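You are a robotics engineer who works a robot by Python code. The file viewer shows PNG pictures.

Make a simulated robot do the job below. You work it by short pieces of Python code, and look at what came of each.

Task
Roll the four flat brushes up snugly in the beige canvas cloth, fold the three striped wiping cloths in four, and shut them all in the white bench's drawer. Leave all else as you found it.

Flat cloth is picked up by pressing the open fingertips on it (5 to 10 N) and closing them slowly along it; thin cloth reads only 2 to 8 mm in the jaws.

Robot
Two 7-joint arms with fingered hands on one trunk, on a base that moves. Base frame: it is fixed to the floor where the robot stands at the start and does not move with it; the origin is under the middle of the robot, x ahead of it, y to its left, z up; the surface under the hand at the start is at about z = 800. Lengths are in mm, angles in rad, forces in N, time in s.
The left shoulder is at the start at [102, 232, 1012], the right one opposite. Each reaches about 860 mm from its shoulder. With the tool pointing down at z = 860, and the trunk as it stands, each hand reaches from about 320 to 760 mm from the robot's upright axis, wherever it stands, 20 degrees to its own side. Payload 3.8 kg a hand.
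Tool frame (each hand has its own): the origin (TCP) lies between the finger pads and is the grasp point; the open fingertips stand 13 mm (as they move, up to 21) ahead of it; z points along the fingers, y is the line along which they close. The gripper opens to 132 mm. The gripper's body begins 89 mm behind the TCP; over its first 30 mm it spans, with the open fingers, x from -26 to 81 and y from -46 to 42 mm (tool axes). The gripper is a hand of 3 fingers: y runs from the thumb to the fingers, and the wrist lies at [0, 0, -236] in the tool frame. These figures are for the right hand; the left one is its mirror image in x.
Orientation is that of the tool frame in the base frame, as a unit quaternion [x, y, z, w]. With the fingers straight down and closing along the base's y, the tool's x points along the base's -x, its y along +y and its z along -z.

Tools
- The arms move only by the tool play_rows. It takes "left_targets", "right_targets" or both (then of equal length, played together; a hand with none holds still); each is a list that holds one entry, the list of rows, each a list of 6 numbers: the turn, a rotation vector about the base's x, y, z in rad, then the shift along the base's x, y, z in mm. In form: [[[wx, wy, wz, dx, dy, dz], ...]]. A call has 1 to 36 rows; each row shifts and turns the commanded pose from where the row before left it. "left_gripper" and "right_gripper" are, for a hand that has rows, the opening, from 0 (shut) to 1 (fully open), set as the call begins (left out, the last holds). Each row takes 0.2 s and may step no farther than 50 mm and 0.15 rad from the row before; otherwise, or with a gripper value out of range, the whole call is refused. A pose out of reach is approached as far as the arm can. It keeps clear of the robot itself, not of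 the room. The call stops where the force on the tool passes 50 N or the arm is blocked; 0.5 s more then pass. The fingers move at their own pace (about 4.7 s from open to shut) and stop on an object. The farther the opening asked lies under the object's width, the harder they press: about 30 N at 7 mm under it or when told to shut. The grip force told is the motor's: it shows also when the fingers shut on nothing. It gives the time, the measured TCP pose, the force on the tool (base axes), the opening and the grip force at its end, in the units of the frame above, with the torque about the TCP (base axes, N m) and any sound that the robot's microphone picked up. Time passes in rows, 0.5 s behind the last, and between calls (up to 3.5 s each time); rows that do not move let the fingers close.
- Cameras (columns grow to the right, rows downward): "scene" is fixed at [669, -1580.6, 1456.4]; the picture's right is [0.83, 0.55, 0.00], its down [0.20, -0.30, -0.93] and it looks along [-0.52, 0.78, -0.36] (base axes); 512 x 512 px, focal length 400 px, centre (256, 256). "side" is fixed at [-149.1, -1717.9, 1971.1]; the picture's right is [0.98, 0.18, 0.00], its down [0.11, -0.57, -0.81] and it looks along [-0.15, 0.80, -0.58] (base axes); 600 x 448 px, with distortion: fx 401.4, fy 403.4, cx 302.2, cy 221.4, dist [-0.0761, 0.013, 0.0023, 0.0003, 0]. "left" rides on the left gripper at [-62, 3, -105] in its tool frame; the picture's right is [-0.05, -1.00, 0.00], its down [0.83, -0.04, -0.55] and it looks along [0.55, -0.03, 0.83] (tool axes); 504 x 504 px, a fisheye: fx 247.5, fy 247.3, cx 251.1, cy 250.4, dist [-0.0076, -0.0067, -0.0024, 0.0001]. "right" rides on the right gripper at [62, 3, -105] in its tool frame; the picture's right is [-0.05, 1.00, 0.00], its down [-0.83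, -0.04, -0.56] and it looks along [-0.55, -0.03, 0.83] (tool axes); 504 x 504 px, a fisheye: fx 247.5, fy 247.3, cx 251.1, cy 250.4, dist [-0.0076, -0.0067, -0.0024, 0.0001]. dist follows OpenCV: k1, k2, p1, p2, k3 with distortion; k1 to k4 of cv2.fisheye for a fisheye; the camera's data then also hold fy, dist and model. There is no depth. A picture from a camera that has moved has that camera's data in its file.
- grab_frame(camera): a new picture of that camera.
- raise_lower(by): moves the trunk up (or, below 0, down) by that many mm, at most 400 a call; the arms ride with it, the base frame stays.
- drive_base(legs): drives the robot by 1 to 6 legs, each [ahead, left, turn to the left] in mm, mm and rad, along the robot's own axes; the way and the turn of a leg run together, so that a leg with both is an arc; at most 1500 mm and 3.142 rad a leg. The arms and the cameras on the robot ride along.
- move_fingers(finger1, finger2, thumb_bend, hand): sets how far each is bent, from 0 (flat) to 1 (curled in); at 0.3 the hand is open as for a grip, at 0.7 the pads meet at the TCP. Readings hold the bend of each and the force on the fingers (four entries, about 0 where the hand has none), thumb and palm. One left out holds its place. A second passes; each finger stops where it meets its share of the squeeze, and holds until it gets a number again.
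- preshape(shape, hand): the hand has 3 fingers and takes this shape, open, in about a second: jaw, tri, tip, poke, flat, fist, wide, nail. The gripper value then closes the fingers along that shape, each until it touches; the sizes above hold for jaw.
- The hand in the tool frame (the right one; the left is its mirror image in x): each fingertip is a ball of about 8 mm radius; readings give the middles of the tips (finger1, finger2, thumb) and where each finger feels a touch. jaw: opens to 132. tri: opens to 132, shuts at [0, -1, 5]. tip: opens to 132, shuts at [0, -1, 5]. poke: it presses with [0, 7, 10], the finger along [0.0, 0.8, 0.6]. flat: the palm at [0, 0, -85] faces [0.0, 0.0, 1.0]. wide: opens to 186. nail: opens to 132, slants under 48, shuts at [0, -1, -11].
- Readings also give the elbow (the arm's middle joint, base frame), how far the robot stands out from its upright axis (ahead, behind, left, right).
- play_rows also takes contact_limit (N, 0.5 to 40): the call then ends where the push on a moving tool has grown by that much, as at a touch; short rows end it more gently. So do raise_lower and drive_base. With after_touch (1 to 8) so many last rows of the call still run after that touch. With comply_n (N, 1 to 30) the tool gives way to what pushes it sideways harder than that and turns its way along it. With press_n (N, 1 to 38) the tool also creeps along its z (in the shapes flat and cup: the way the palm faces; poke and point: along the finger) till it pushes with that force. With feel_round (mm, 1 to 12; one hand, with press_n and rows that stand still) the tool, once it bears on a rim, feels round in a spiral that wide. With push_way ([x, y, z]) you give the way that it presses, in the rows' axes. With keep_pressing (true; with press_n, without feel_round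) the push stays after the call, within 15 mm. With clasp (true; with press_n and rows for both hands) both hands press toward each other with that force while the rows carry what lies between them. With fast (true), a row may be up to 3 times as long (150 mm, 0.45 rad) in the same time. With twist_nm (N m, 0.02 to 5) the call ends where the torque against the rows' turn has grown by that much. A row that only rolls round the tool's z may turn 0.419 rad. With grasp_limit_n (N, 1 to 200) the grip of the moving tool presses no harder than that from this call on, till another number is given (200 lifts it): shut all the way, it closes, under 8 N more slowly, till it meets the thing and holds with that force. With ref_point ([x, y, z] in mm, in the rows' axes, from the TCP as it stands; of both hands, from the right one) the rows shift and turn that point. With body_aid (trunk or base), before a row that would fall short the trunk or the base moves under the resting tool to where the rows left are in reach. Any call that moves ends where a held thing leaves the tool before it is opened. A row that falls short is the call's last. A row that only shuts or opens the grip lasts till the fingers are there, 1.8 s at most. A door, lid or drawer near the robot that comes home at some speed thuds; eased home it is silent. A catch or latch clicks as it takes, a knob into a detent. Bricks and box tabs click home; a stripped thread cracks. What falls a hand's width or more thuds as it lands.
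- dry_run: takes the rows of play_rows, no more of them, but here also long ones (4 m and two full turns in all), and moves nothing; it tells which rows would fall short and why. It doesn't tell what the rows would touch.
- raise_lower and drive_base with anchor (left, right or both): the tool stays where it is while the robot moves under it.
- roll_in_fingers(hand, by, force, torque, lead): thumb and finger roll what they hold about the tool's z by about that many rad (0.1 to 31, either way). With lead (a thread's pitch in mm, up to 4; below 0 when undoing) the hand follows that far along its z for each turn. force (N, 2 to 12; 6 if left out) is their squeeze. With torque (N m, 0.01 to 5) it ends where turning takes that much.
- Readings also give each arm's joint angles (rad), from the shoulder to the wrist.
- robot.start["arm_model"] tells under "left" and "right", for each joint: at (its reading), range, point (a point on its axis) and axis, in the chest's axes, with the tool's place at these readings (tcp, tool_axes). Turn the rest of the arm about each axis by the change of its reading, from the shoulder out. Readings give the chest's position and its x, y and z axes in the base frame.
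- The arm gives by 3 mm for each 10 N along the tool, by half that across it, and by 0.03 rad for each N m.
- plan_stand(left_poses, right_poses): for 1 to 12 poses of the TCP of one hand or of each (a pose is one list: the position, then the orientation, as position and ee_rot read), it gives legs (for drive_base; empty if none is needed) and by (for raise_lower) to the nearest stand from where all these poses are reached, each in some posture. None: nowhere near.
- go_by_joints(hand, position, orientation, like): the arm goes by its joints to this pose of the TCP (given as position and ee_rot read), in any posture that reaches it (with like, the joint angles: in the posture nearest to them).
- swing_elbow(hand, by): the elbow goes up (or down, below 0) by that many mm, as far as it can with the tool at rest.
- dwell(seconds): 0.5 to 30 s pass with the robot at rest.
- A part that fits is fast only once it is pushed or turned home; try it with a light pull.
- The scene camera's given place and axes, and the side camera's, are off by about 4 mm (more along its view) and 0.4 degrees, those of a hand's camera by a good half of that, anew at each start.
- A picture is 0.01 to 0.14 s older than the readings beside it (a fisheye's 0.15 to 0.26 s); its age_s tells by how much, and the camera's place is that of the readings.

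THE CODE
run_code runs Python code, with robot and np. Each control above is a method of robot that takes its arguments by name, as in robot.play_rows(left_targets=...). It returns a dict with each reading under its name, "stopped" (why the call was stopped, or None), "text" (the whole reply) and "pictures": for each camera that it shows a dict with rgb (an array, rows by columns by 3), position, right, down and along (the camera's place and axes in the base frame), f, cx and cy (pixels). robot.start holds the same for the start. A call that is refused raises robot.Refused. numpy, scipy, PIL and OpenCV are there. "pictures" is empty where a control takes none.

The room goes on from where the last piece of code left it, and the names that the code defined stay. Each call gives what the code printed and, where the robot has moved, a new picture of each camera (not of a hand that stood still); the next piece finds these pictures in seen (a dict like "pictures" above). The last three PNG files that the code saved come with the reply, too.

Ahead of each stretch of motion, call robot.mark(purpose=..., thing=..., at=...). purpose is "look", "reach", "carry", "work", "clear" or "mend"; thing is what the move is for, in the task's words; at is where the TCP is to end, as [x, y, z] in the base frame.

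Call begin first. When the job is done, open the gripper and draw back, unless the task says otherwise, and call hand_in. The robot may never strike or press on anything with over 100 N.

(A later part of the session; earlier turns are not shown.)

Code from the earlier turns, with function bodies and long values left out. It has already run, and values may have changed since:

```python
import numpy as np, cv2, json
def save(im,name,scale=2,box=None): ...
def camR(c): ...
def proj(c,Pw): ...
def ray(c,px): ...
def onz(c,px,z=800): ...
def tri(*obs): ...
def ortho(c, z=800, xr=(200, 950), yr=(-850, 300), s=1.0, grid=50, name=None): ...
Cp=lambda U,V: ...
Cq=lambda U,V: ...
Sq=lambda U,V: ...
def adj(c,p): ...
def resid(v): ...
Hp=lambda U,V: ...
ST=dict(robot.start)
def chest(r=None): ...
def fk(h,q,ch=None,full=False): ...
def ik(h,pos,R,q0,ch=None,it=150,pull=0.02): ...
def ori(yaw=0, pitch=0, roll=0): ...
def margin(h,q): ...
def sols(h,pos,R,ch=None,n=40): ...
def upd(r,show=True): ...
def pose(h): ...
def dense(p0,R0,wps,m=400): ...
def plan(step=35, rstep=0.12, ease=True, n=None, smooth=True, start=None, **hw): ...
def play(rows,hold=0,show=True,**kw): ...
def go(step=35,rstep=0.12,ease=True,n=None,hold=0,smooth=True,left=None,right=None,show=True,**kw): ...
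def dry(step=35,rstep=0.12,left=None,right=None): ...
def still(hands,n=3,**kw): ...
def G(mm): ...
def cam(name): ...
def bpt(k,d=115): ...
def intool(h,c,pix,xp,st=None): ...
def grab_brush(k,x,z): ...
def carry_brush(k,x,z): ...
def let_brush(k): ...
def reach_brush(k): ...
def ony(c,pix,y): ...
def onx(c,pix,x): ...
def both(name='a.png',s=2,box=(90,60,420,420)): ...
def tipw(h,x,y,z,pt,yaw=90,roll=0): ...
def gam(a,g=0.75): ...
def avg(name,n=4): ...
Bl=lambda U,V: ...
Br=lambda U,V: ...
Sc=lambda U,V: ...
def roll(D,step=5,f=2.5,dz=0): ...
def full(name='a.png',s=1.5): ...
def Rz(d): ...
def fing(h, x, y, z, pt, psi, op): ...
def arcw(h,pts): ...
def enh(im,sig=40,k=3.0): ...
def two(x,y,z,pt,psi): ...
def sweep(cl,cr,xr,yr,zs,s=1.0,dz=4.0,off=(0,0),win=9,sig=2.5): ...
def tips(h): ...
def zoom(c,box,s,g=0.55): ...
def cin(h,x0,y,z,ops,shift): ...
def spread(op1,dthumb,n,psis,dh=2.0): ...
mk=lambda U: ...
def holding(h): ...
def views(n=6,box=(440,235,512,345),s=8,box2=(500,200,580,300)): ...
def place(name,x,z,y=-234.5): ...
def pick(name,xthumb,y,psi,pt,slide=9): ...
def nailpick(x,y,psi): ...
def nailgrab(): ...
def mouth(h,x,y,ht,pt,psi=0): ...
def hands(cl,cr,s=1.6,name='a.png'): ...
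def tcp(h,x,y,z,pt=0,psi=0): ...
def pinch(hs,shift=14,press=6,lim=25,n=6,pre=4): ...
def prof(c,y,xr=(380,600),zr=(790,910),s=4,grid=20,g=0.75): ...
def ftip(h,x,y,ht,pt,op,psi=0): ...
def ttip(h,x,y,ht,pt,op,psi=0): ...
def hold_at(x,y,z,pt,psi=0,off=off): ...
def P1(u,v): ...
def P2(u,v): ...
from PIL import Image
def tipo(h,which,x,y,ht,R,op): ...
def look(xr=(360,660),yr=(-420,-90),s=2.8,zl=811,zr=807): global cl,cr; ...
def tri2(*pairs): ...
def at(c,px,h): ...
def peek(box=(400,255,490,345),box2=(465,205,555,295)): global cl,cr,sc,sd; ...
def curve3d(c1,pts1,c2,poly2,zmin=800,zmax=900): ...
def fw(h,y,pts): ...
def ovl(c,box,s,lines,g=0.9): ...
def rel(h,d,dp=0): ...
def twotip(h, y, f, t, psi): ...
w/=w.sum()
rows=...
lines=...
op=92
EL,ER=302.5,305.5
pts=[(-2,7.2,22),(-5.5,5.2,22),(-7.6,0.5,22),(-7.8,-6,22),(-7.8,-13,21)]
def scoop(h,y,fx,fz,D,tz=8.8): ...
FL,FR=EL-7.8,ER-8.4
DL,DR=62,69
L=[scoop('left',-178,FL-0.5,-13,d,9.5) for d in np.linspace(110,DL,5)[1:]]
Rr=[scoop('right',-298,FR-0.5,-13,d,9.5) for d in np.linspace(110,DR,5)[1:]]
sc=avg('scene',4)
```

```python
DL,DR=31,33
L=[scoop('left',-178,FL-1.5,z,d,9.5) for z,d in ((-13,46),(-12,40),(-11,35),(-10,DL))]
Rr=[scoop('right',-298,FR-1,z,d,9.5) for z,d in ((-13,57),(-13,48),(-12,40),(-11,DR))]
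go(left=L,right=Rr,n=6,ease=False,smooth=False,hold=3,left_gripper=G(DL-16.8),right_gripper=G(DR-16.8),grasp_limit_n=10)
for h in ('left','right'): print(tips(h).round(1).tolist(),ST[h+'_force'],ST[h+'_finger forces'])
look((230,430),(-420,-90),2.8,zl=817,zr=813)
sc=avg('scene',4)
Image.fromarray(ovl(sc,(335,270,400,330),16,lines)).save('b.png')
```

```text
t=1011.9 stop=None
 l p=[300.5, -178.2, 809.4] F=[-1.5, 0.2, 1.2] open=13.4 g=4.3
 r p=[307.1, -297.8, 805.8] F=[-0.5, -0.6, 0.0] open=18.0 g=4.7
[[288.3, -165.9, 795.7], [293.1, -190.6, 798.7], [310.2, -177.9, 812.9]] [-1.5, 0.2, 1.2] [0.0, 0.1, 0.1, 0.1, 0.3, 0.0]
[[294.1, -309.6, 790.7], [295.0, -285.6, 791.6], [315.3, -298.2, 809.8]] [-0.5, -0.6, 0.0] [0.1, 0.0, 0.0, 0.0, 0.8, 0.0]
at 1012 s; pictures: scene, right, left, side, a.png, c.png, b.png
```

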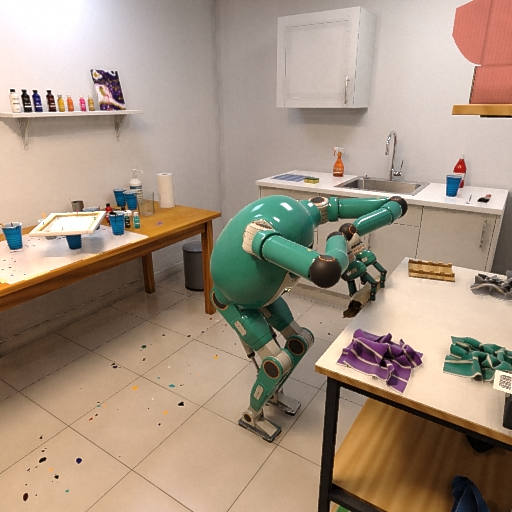

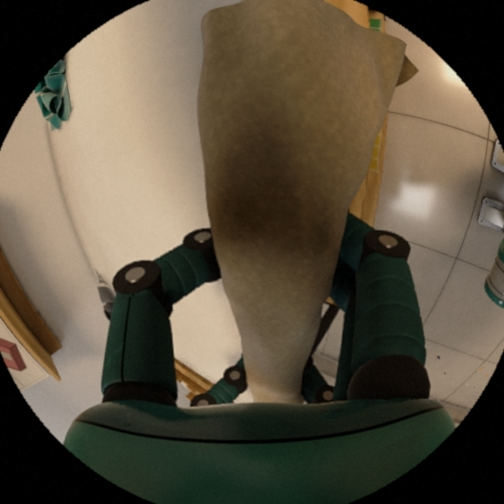

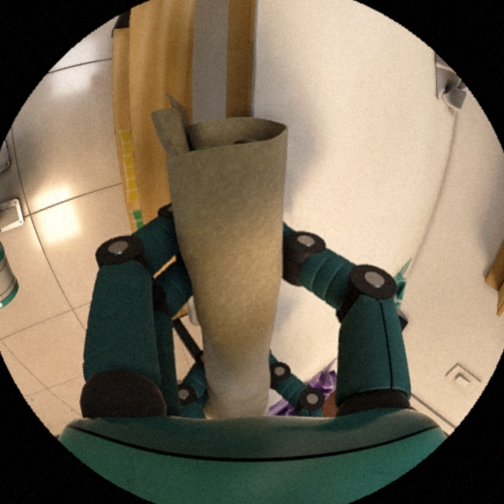

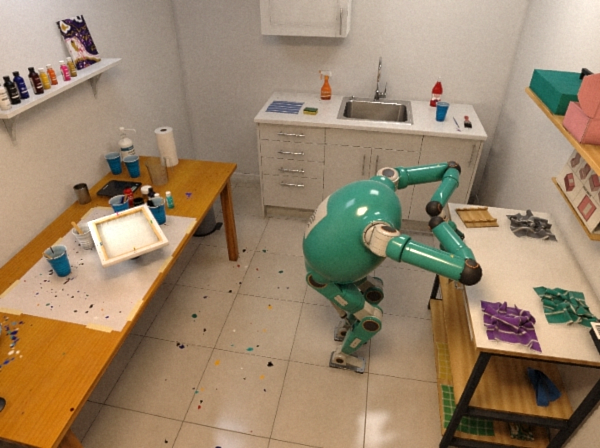

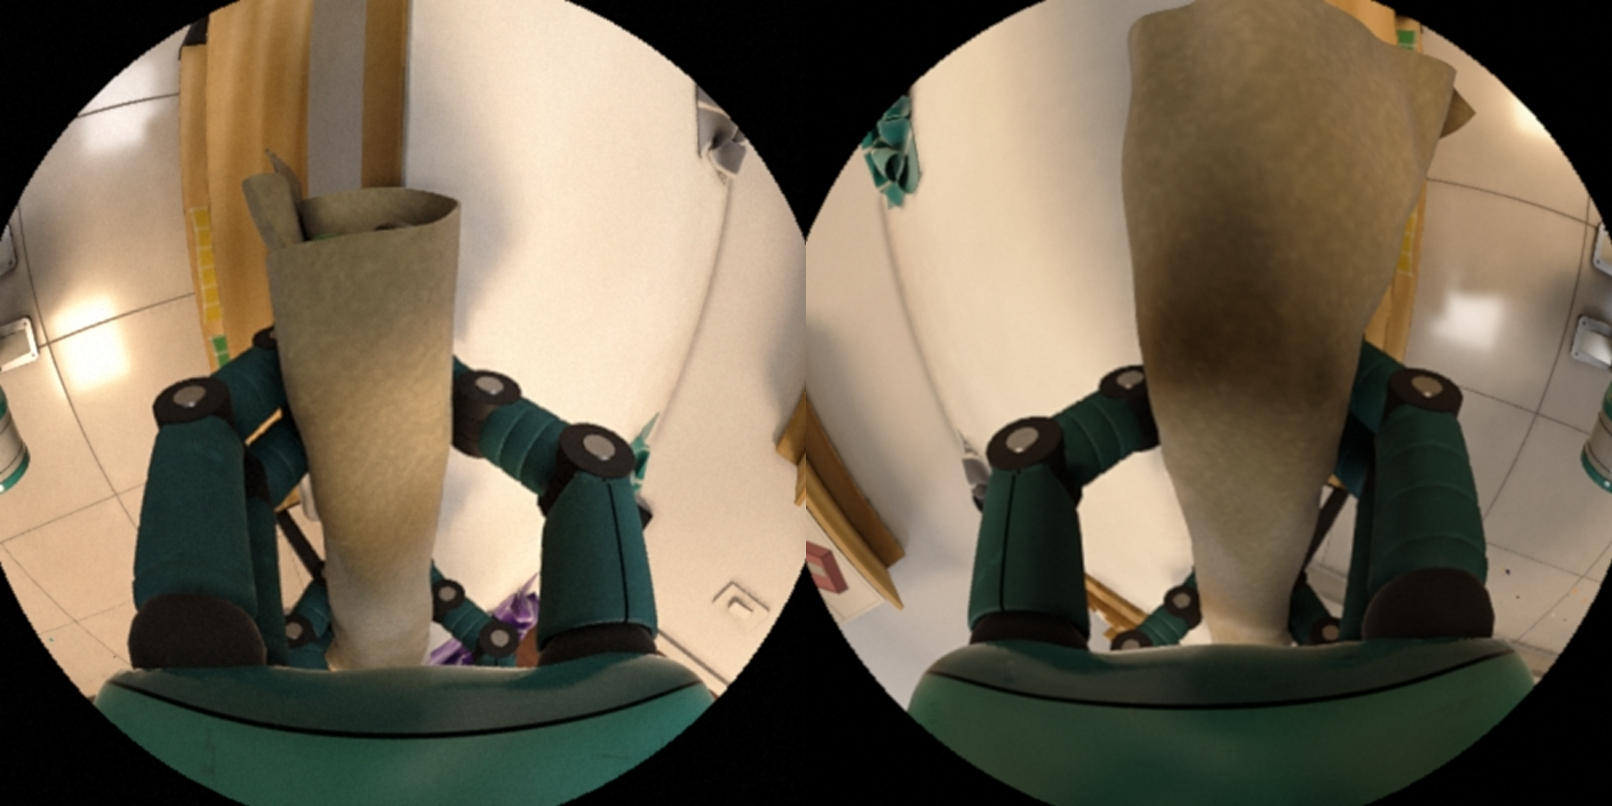

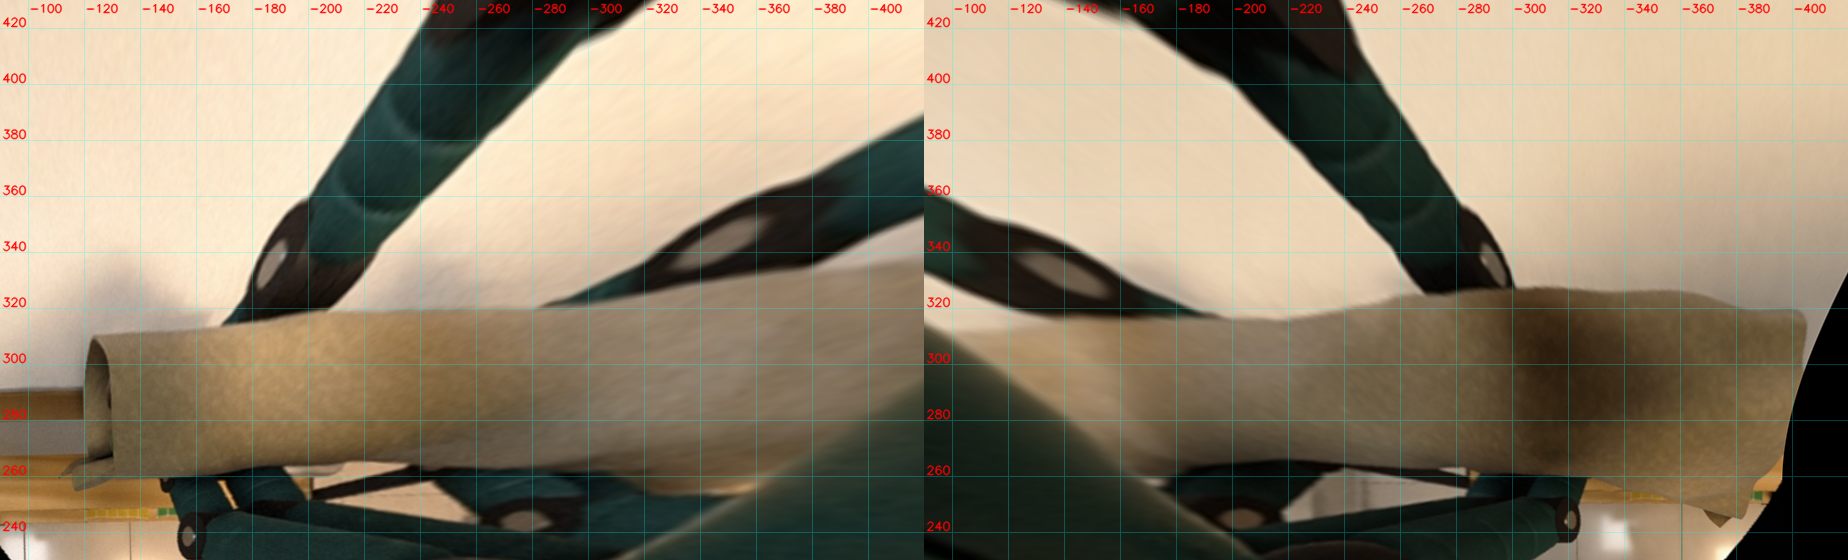

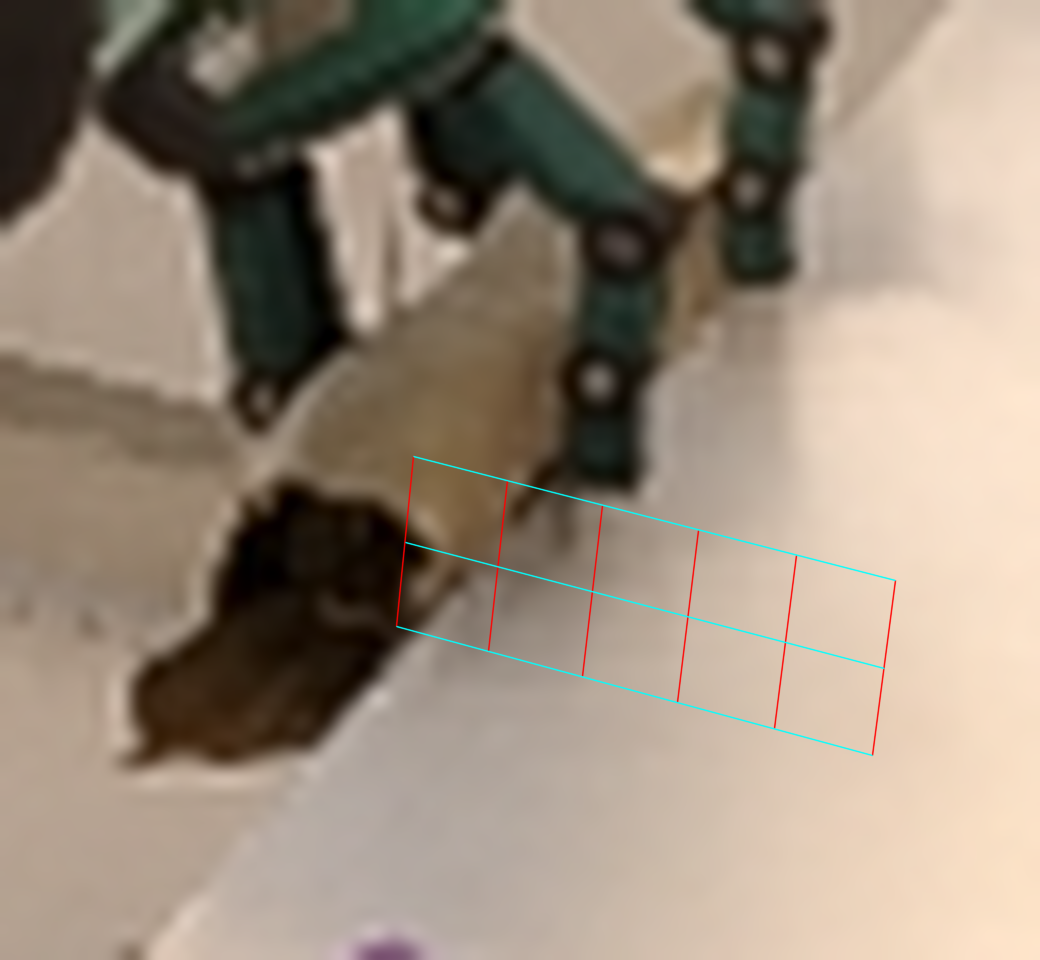

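```python
cl=avg('left',8); sc=avg('scene',8); sd=avg('side',6)
a=zoom(cl,(135,80,305,190),10,0.6)
Image.fromarray(a).save('a.png')
b=zoom(sc,(336,285,376,325),24,0.5); c=zoom(sd,(430,235,480,285),19.2,0.6)
Image.fromarray(np.hstack([b,c[:len(b)]])).save('b.png')
```

```text
at 1012 s; pictures: a.png, b.png
```

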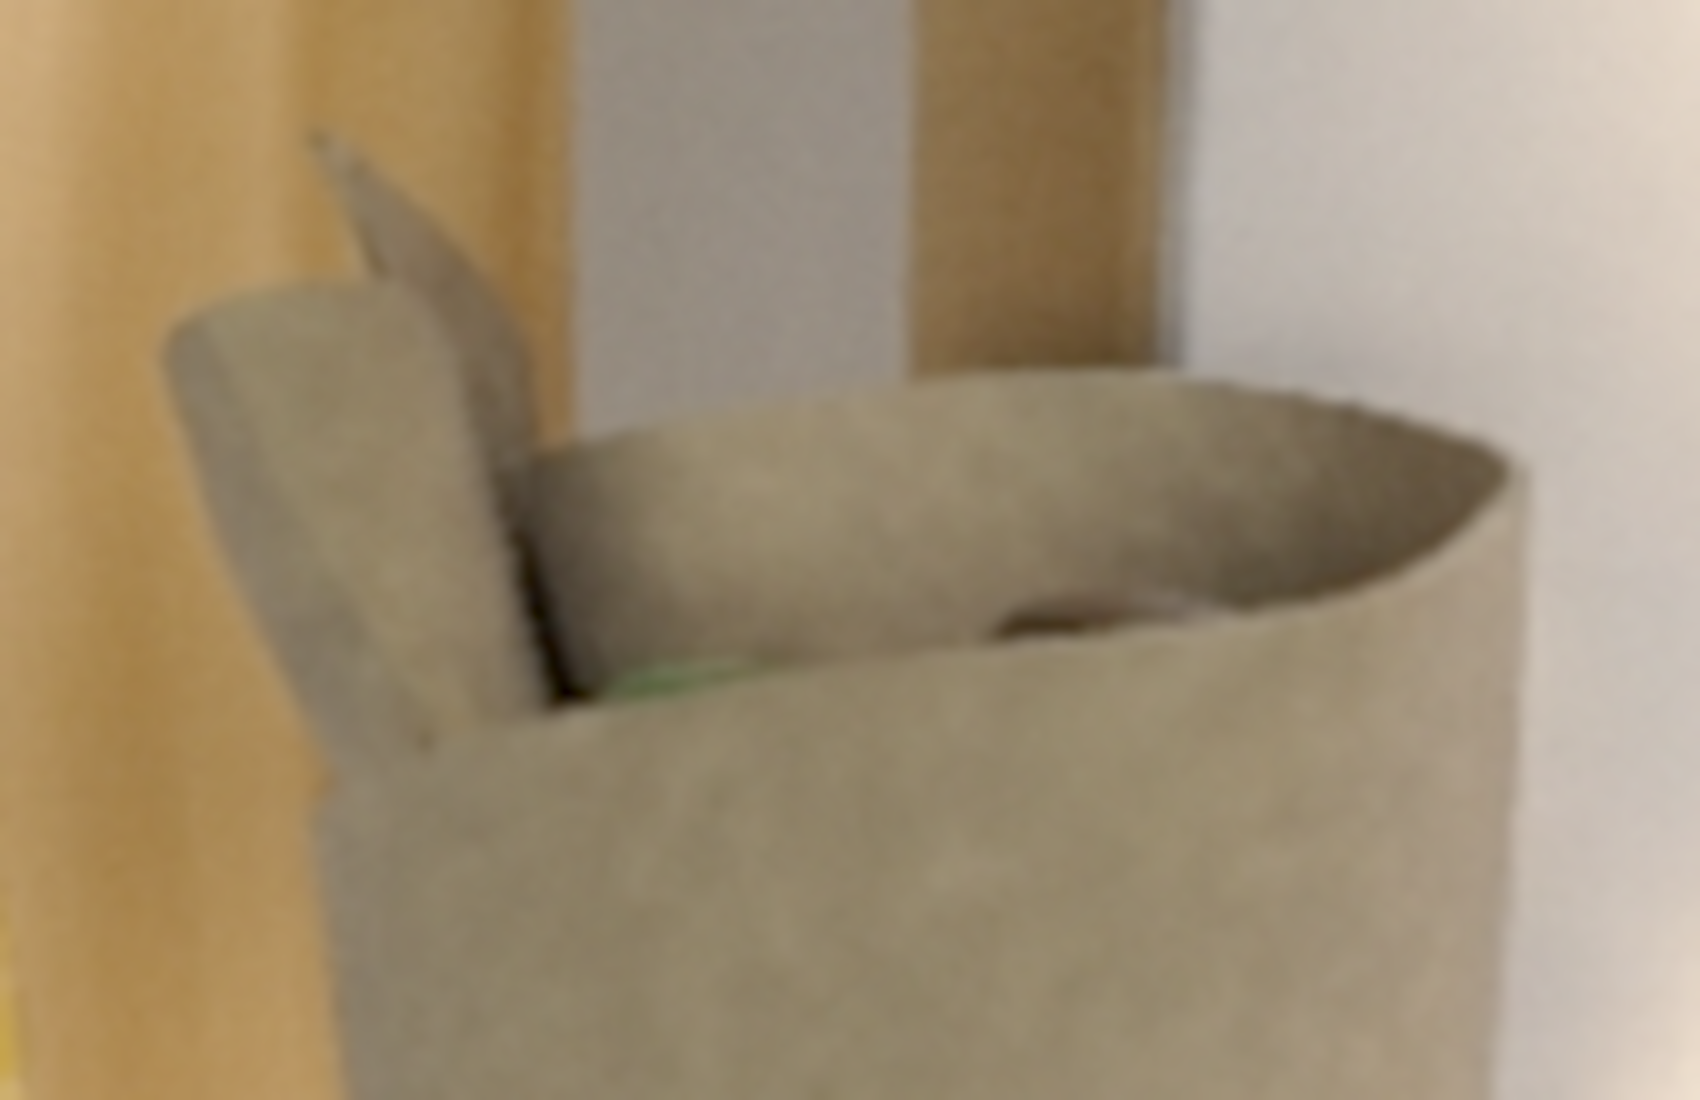

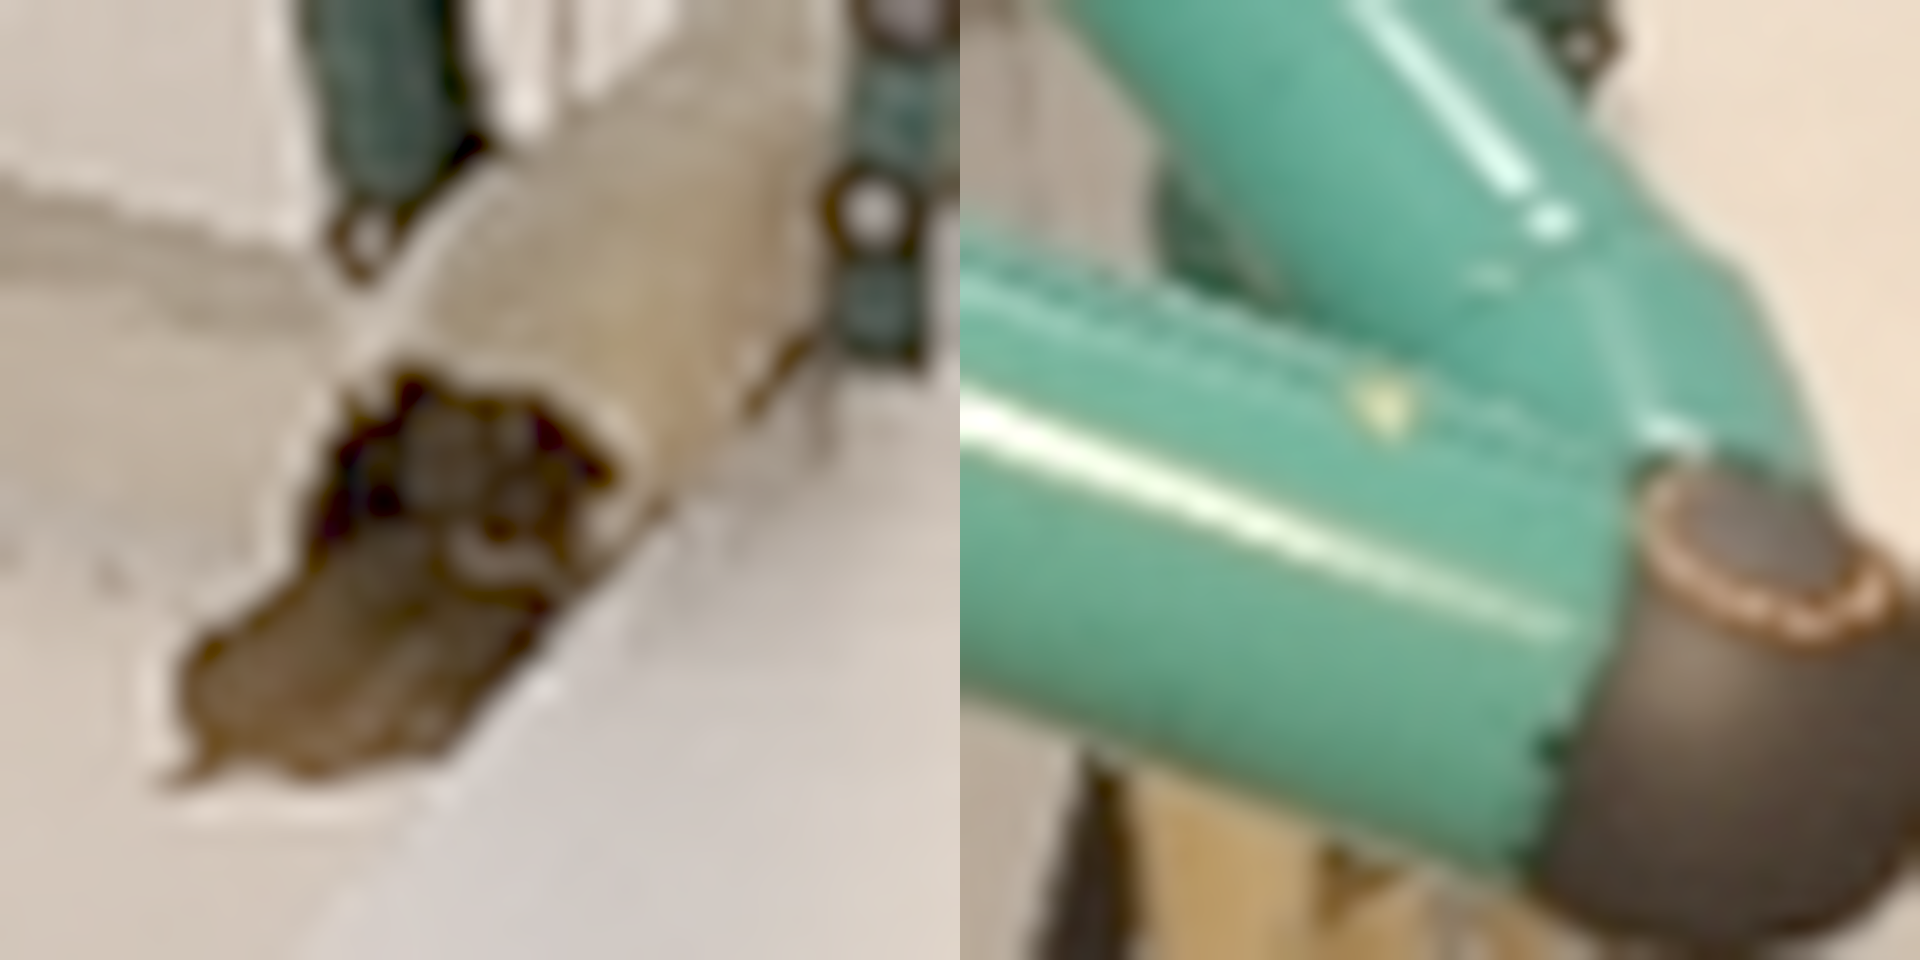

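```python
robot.mark(purpose='work',thing='canvas roll (lift and turn onto its tail)',at=[430,-298,880])
L=[mouth('left',300,-178,14,39),mouth('left',304,-178,55,39),mouth('left',335,-178,82,39),mouth('left',420,-178,82,39)]
Rr=[mouth('right',303,-298,13,39),mouth('right',306,-298,55,39),mouth('right',335,-298,82,39),mouth('right',420,-298,82,39)]
go(left=L,right=Rr,step=16)
for h in ('left','right'): print(tips(h).round(1).tolist(),ST[h+'_force'],ST[h+'_finger forces'])
cl=avg('left',3); cr=avg('right',3); hands(cl,cr)
sc=avg('scene',4)
lines=[([[x,-385,803],[x,-385,903]],(255,0,0)) for x in range(360,461,20)]+[([[360,-385,z],[460,-385,z]],(0,255,255)) for z in range(803,904,20)]
Image.fromarray(ovl(sc,(370,255,440,325),14,lines,0.7)).save('b.png')
```

```text
t=1016.0 stop=None
 l p=[413.3, -178.1, 892.0] F=[-0.1, 0.2, 0.6] open=11.1 g=0.6
 r p=[416.4, -298.3, 888.3] F=[-0.3, -1.0, -0.9] open=13.8 g=1.1
[[401.1, -166.7, 874.5], [407.8, -190.3, 880.3], [424.4, -177.8, 896.9]] [-0.1, 0.2, 0.6] [0.0, 0.0, 0.0, 0.0, 0.1, 0.0]
[[404.1, -310.7, 871.1], [405.0, -285.9, 872.4], [427.2, -297.5, 891.5]] [-0.3, -1.0, -0.9] [0.0, 0.0, 0.1, 0.0, 0.0, 0.0]
at 1016 s; pictures: scene, right, left, side, a.png, b.png
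```

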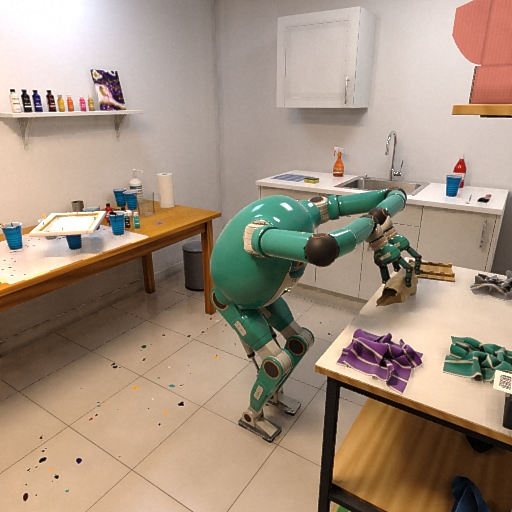

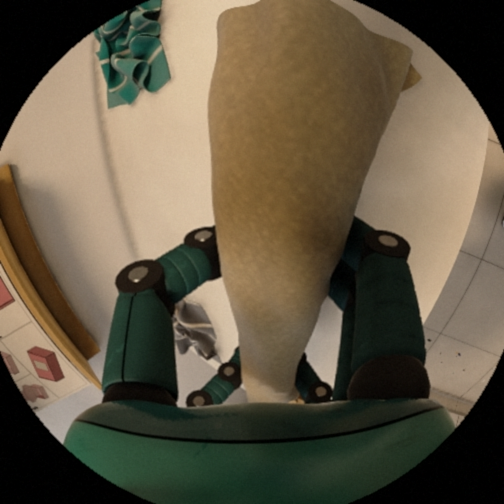

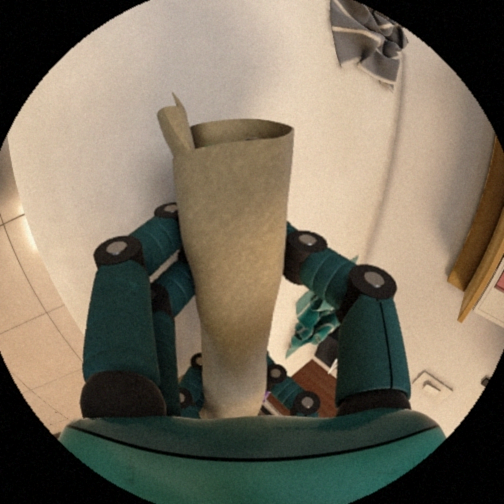

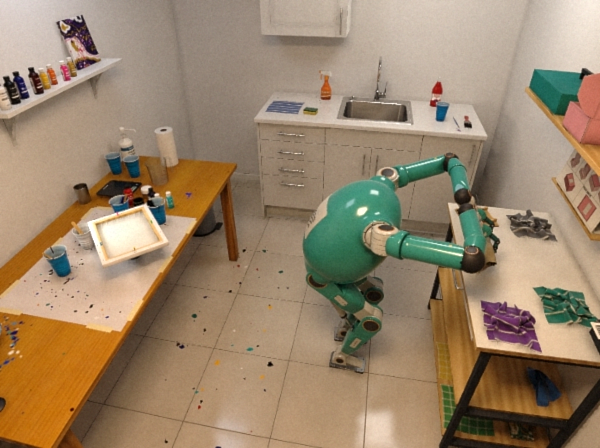

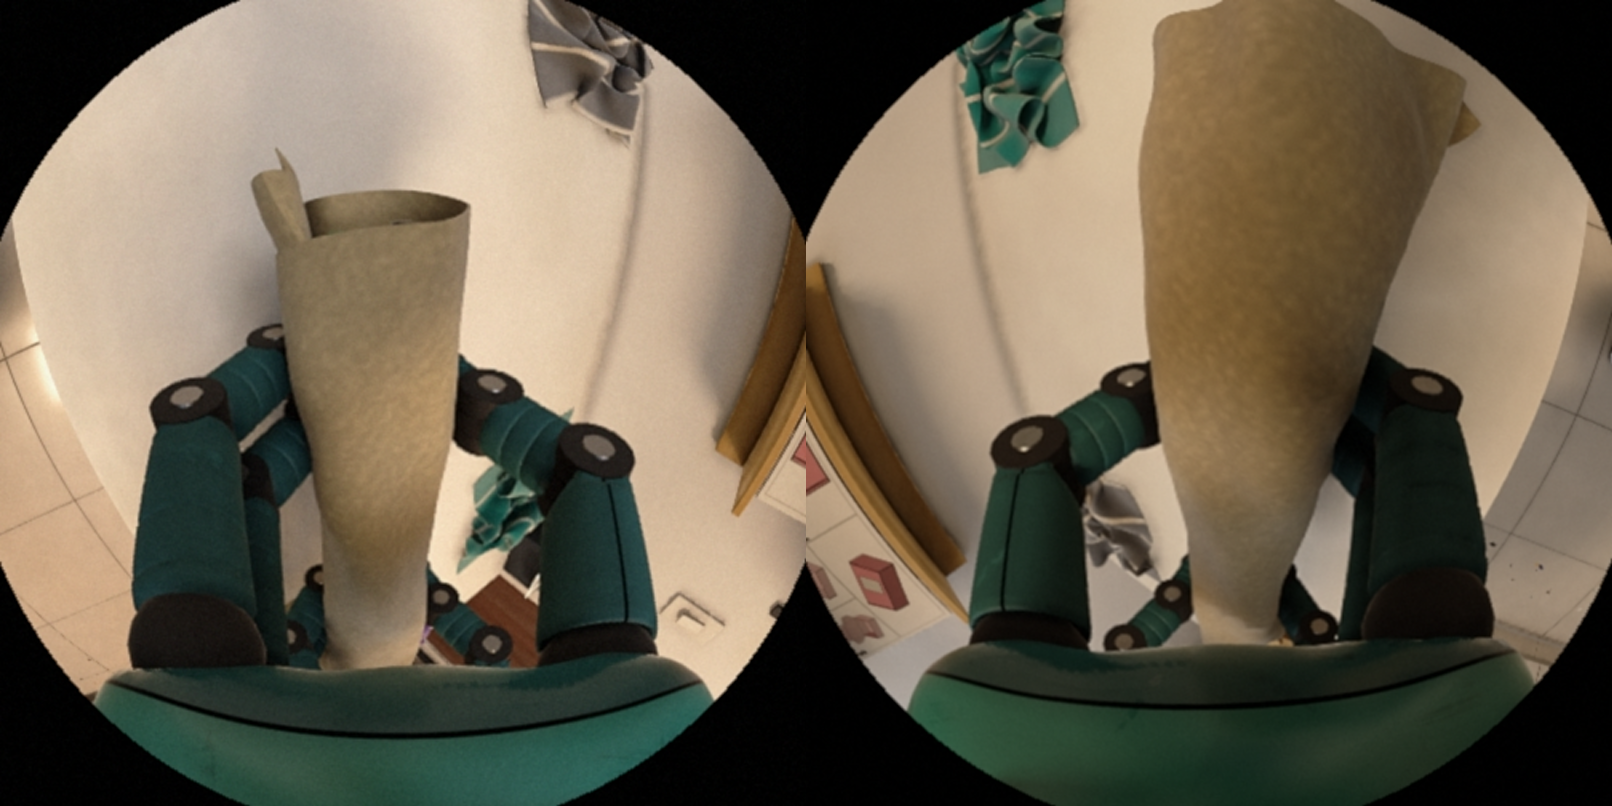

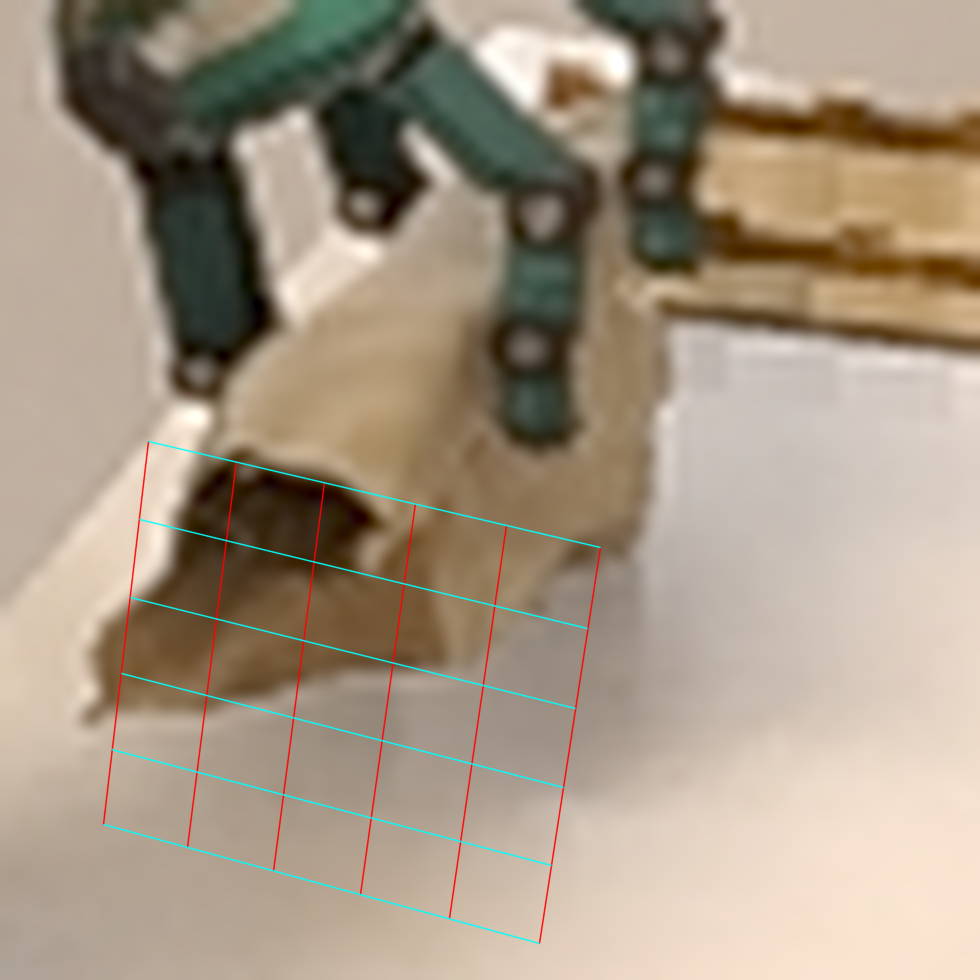

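```python
robot.mark(purpose='mend',thing='canvas roll (set down to relay the inner flap)',at=[492,-298,820])
pts=[(418,76,24),(424,64,10),(448,44,4),(474,24,2),(492,12,2)]
L=[mouth('left',x,-178,z,p) for x,z,p in pts]; Rr=[mouth('right',x,-298,z,p) for x,z,p in pts]
print(dry(left=L,right=Rr))
go(left=L,right=Rr,step=13,rstep=0.09)
for h in ('left','right'): print(tips(h).round(1).tolist(),ST[h+'_force'],ST[h+'_finger forces'])
cl=avg('left',3); cr=avg('right',3); hands(cl,cr)
sc=avg('scene',4)
lines=[([[x,-385,803],[x,-385,863]],(255,0,0)) for x in range(420,541,20)]+[([[420,-385,z],[540,-385,z]],(0,255,255)) for z in range(803,864,20)]
Image.fromarray(ovl(sc,(390,275,455,335),16,lines,0.7)).save('b.png')
```

```text
9 rows: every row is in reach
left fingertips at the last pose, as now bent (base frame): [[468.0, -166.0, 818.0], [477.0, -190.0, 819.0], [501.0, -178.0, 820.0]]
right fingertips at the last pose, as now bent (base frame): [[472.0, -310.0, 814.0], [473.0, -286.0, 814.0], [502.0, -298.0, 816.0]]
None
t=1019.6 stop=None
 l p=[488.5, -178.3, 823.9] F=[-0.9, 0.1, 0.6] open=11.1 g=0.3
 r p=[492.1, -297.9, 819.9] F=[-0.4, -0.7, -0.5] open=13.9 g=0.2
[[468.1, -167.0, 817.4], [477.1, -190.6, 818.0], [500.3, -178.0, 821.0]] [-0.9, 0.1, 0.6] [0.0, 0.0, 0.0, 0.0, 0.1, 0.0]
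[[472.0, -310.5, 813.6], [473.4, -285.7, 813.9], [502.7, -297.1, 816.0]] [-0.4, -0.7, -0.5] [0.1, 0.0, 0.1, 0.0, 0.0, 0.1]
at 1020 s; pictures: scene, right, left, side, a.png, b.png
```

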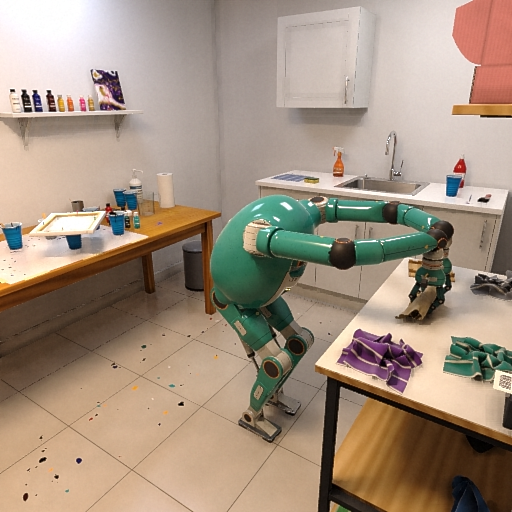

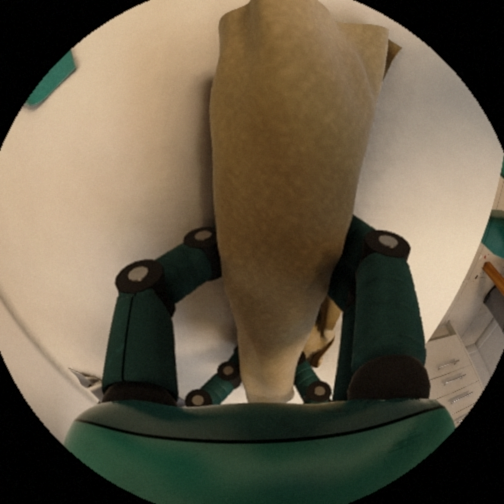

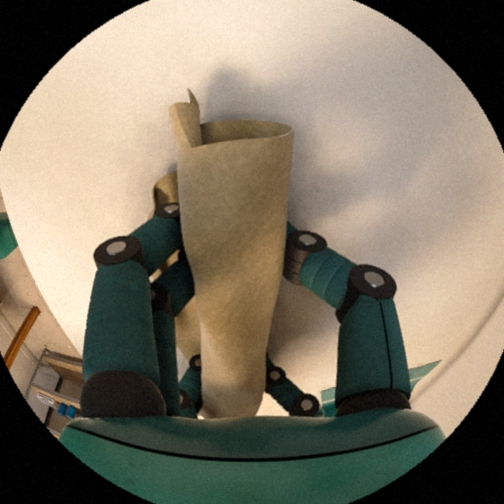

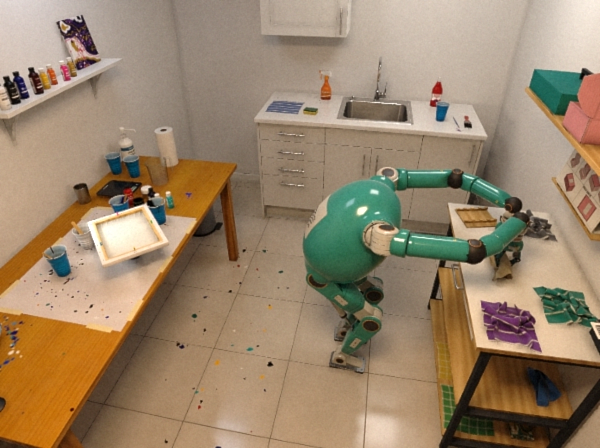

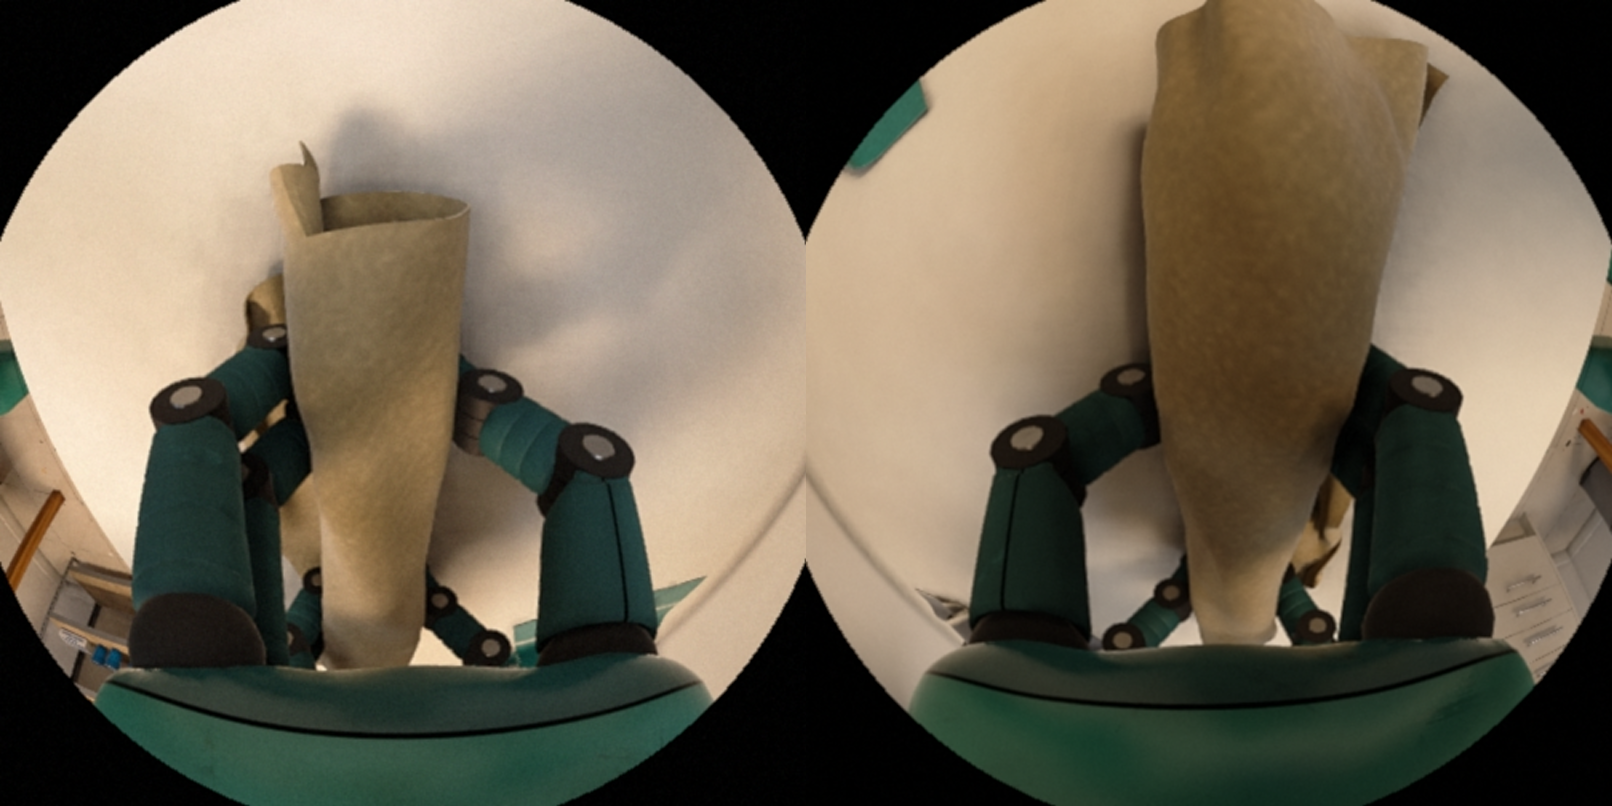

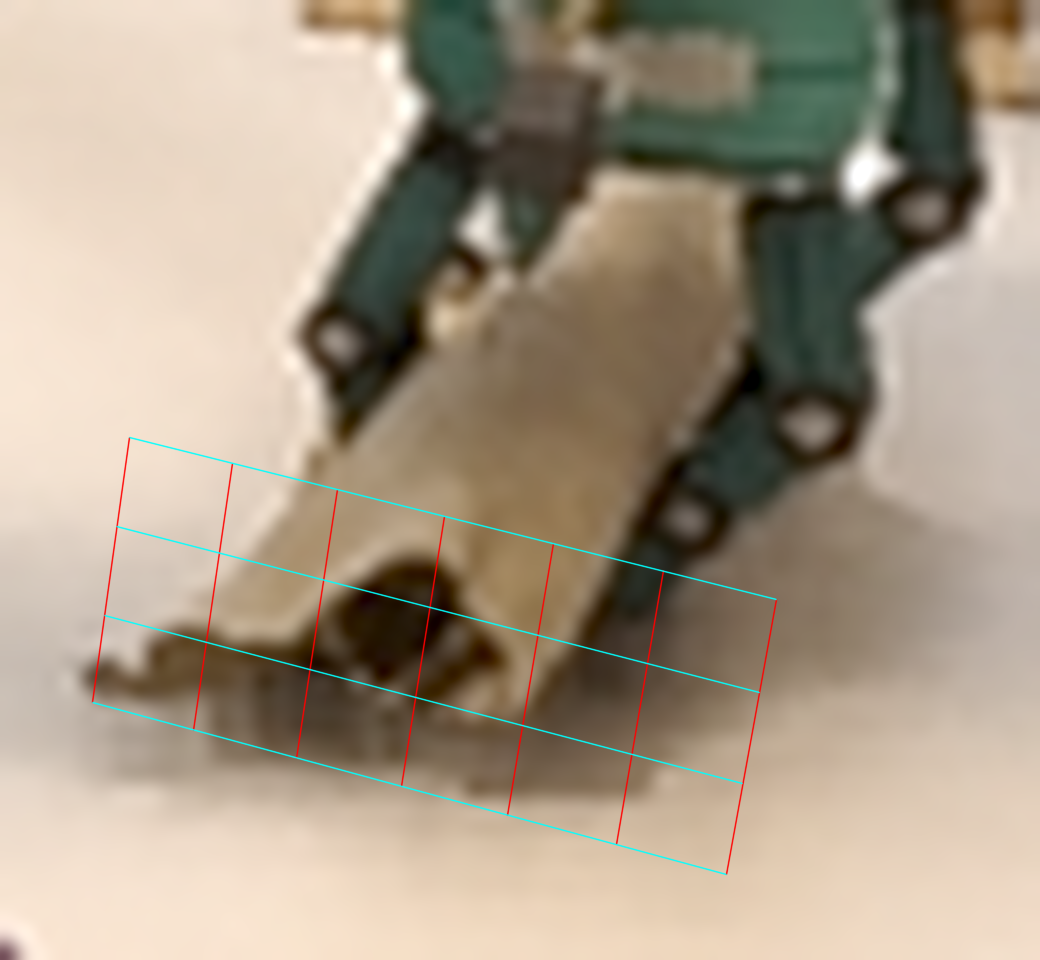

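```python
robot.mark(purpose='clear',thing='canvas roll',at=[470,-315,875])
L=[mouth('left',490,-178,10.5,0)]; Rr=[mouth('right',490,-298,10.5,0)]
go(left=L,right=Rr,n=4,hold=6,left_gripper=G(72),right_gripper=G(72),show=False)
print(tips('left').round(0).tolist(),tips('right').round(0).tolist())
L=[mouth('left',490,-178,45,0),mouth('left',470,-182,68,0)]; Rr=[mouth('right',490,-298,45,0),mouth('right',470,-325,68,0)]
go(left=L,right=Rr,step=14)
look((380,580),(-420,-90),2.8,zl=817,zr=813)
sc=avg('scene',4)
Image.fromarray(ovl(sc,(390,275,455,335),16,lines,0.7)).save('b.png')
```

```text
[[444.0, -166.0, 818.0], [443.0, -190.0, 817.0], [532.0, -178.0, 819.0]] [[445.0, -309.0, 813.0], [446.0, -285.0, 814.0], [535.0, -299.0, 815.0]]
t=1023.8 stop=None
 l p=[467.3, -181.3, 879.3] F=[-0.7, -0.3, 1.3] open=71.6 g=0.0
 r p=[470.1, -325.6, 875.3] F=[-0.2, -0.6, -0.2] open=72.1 g=0.1
at 1024 s; pictures: scene, right, left, side, a.png, c.png, b.png
```

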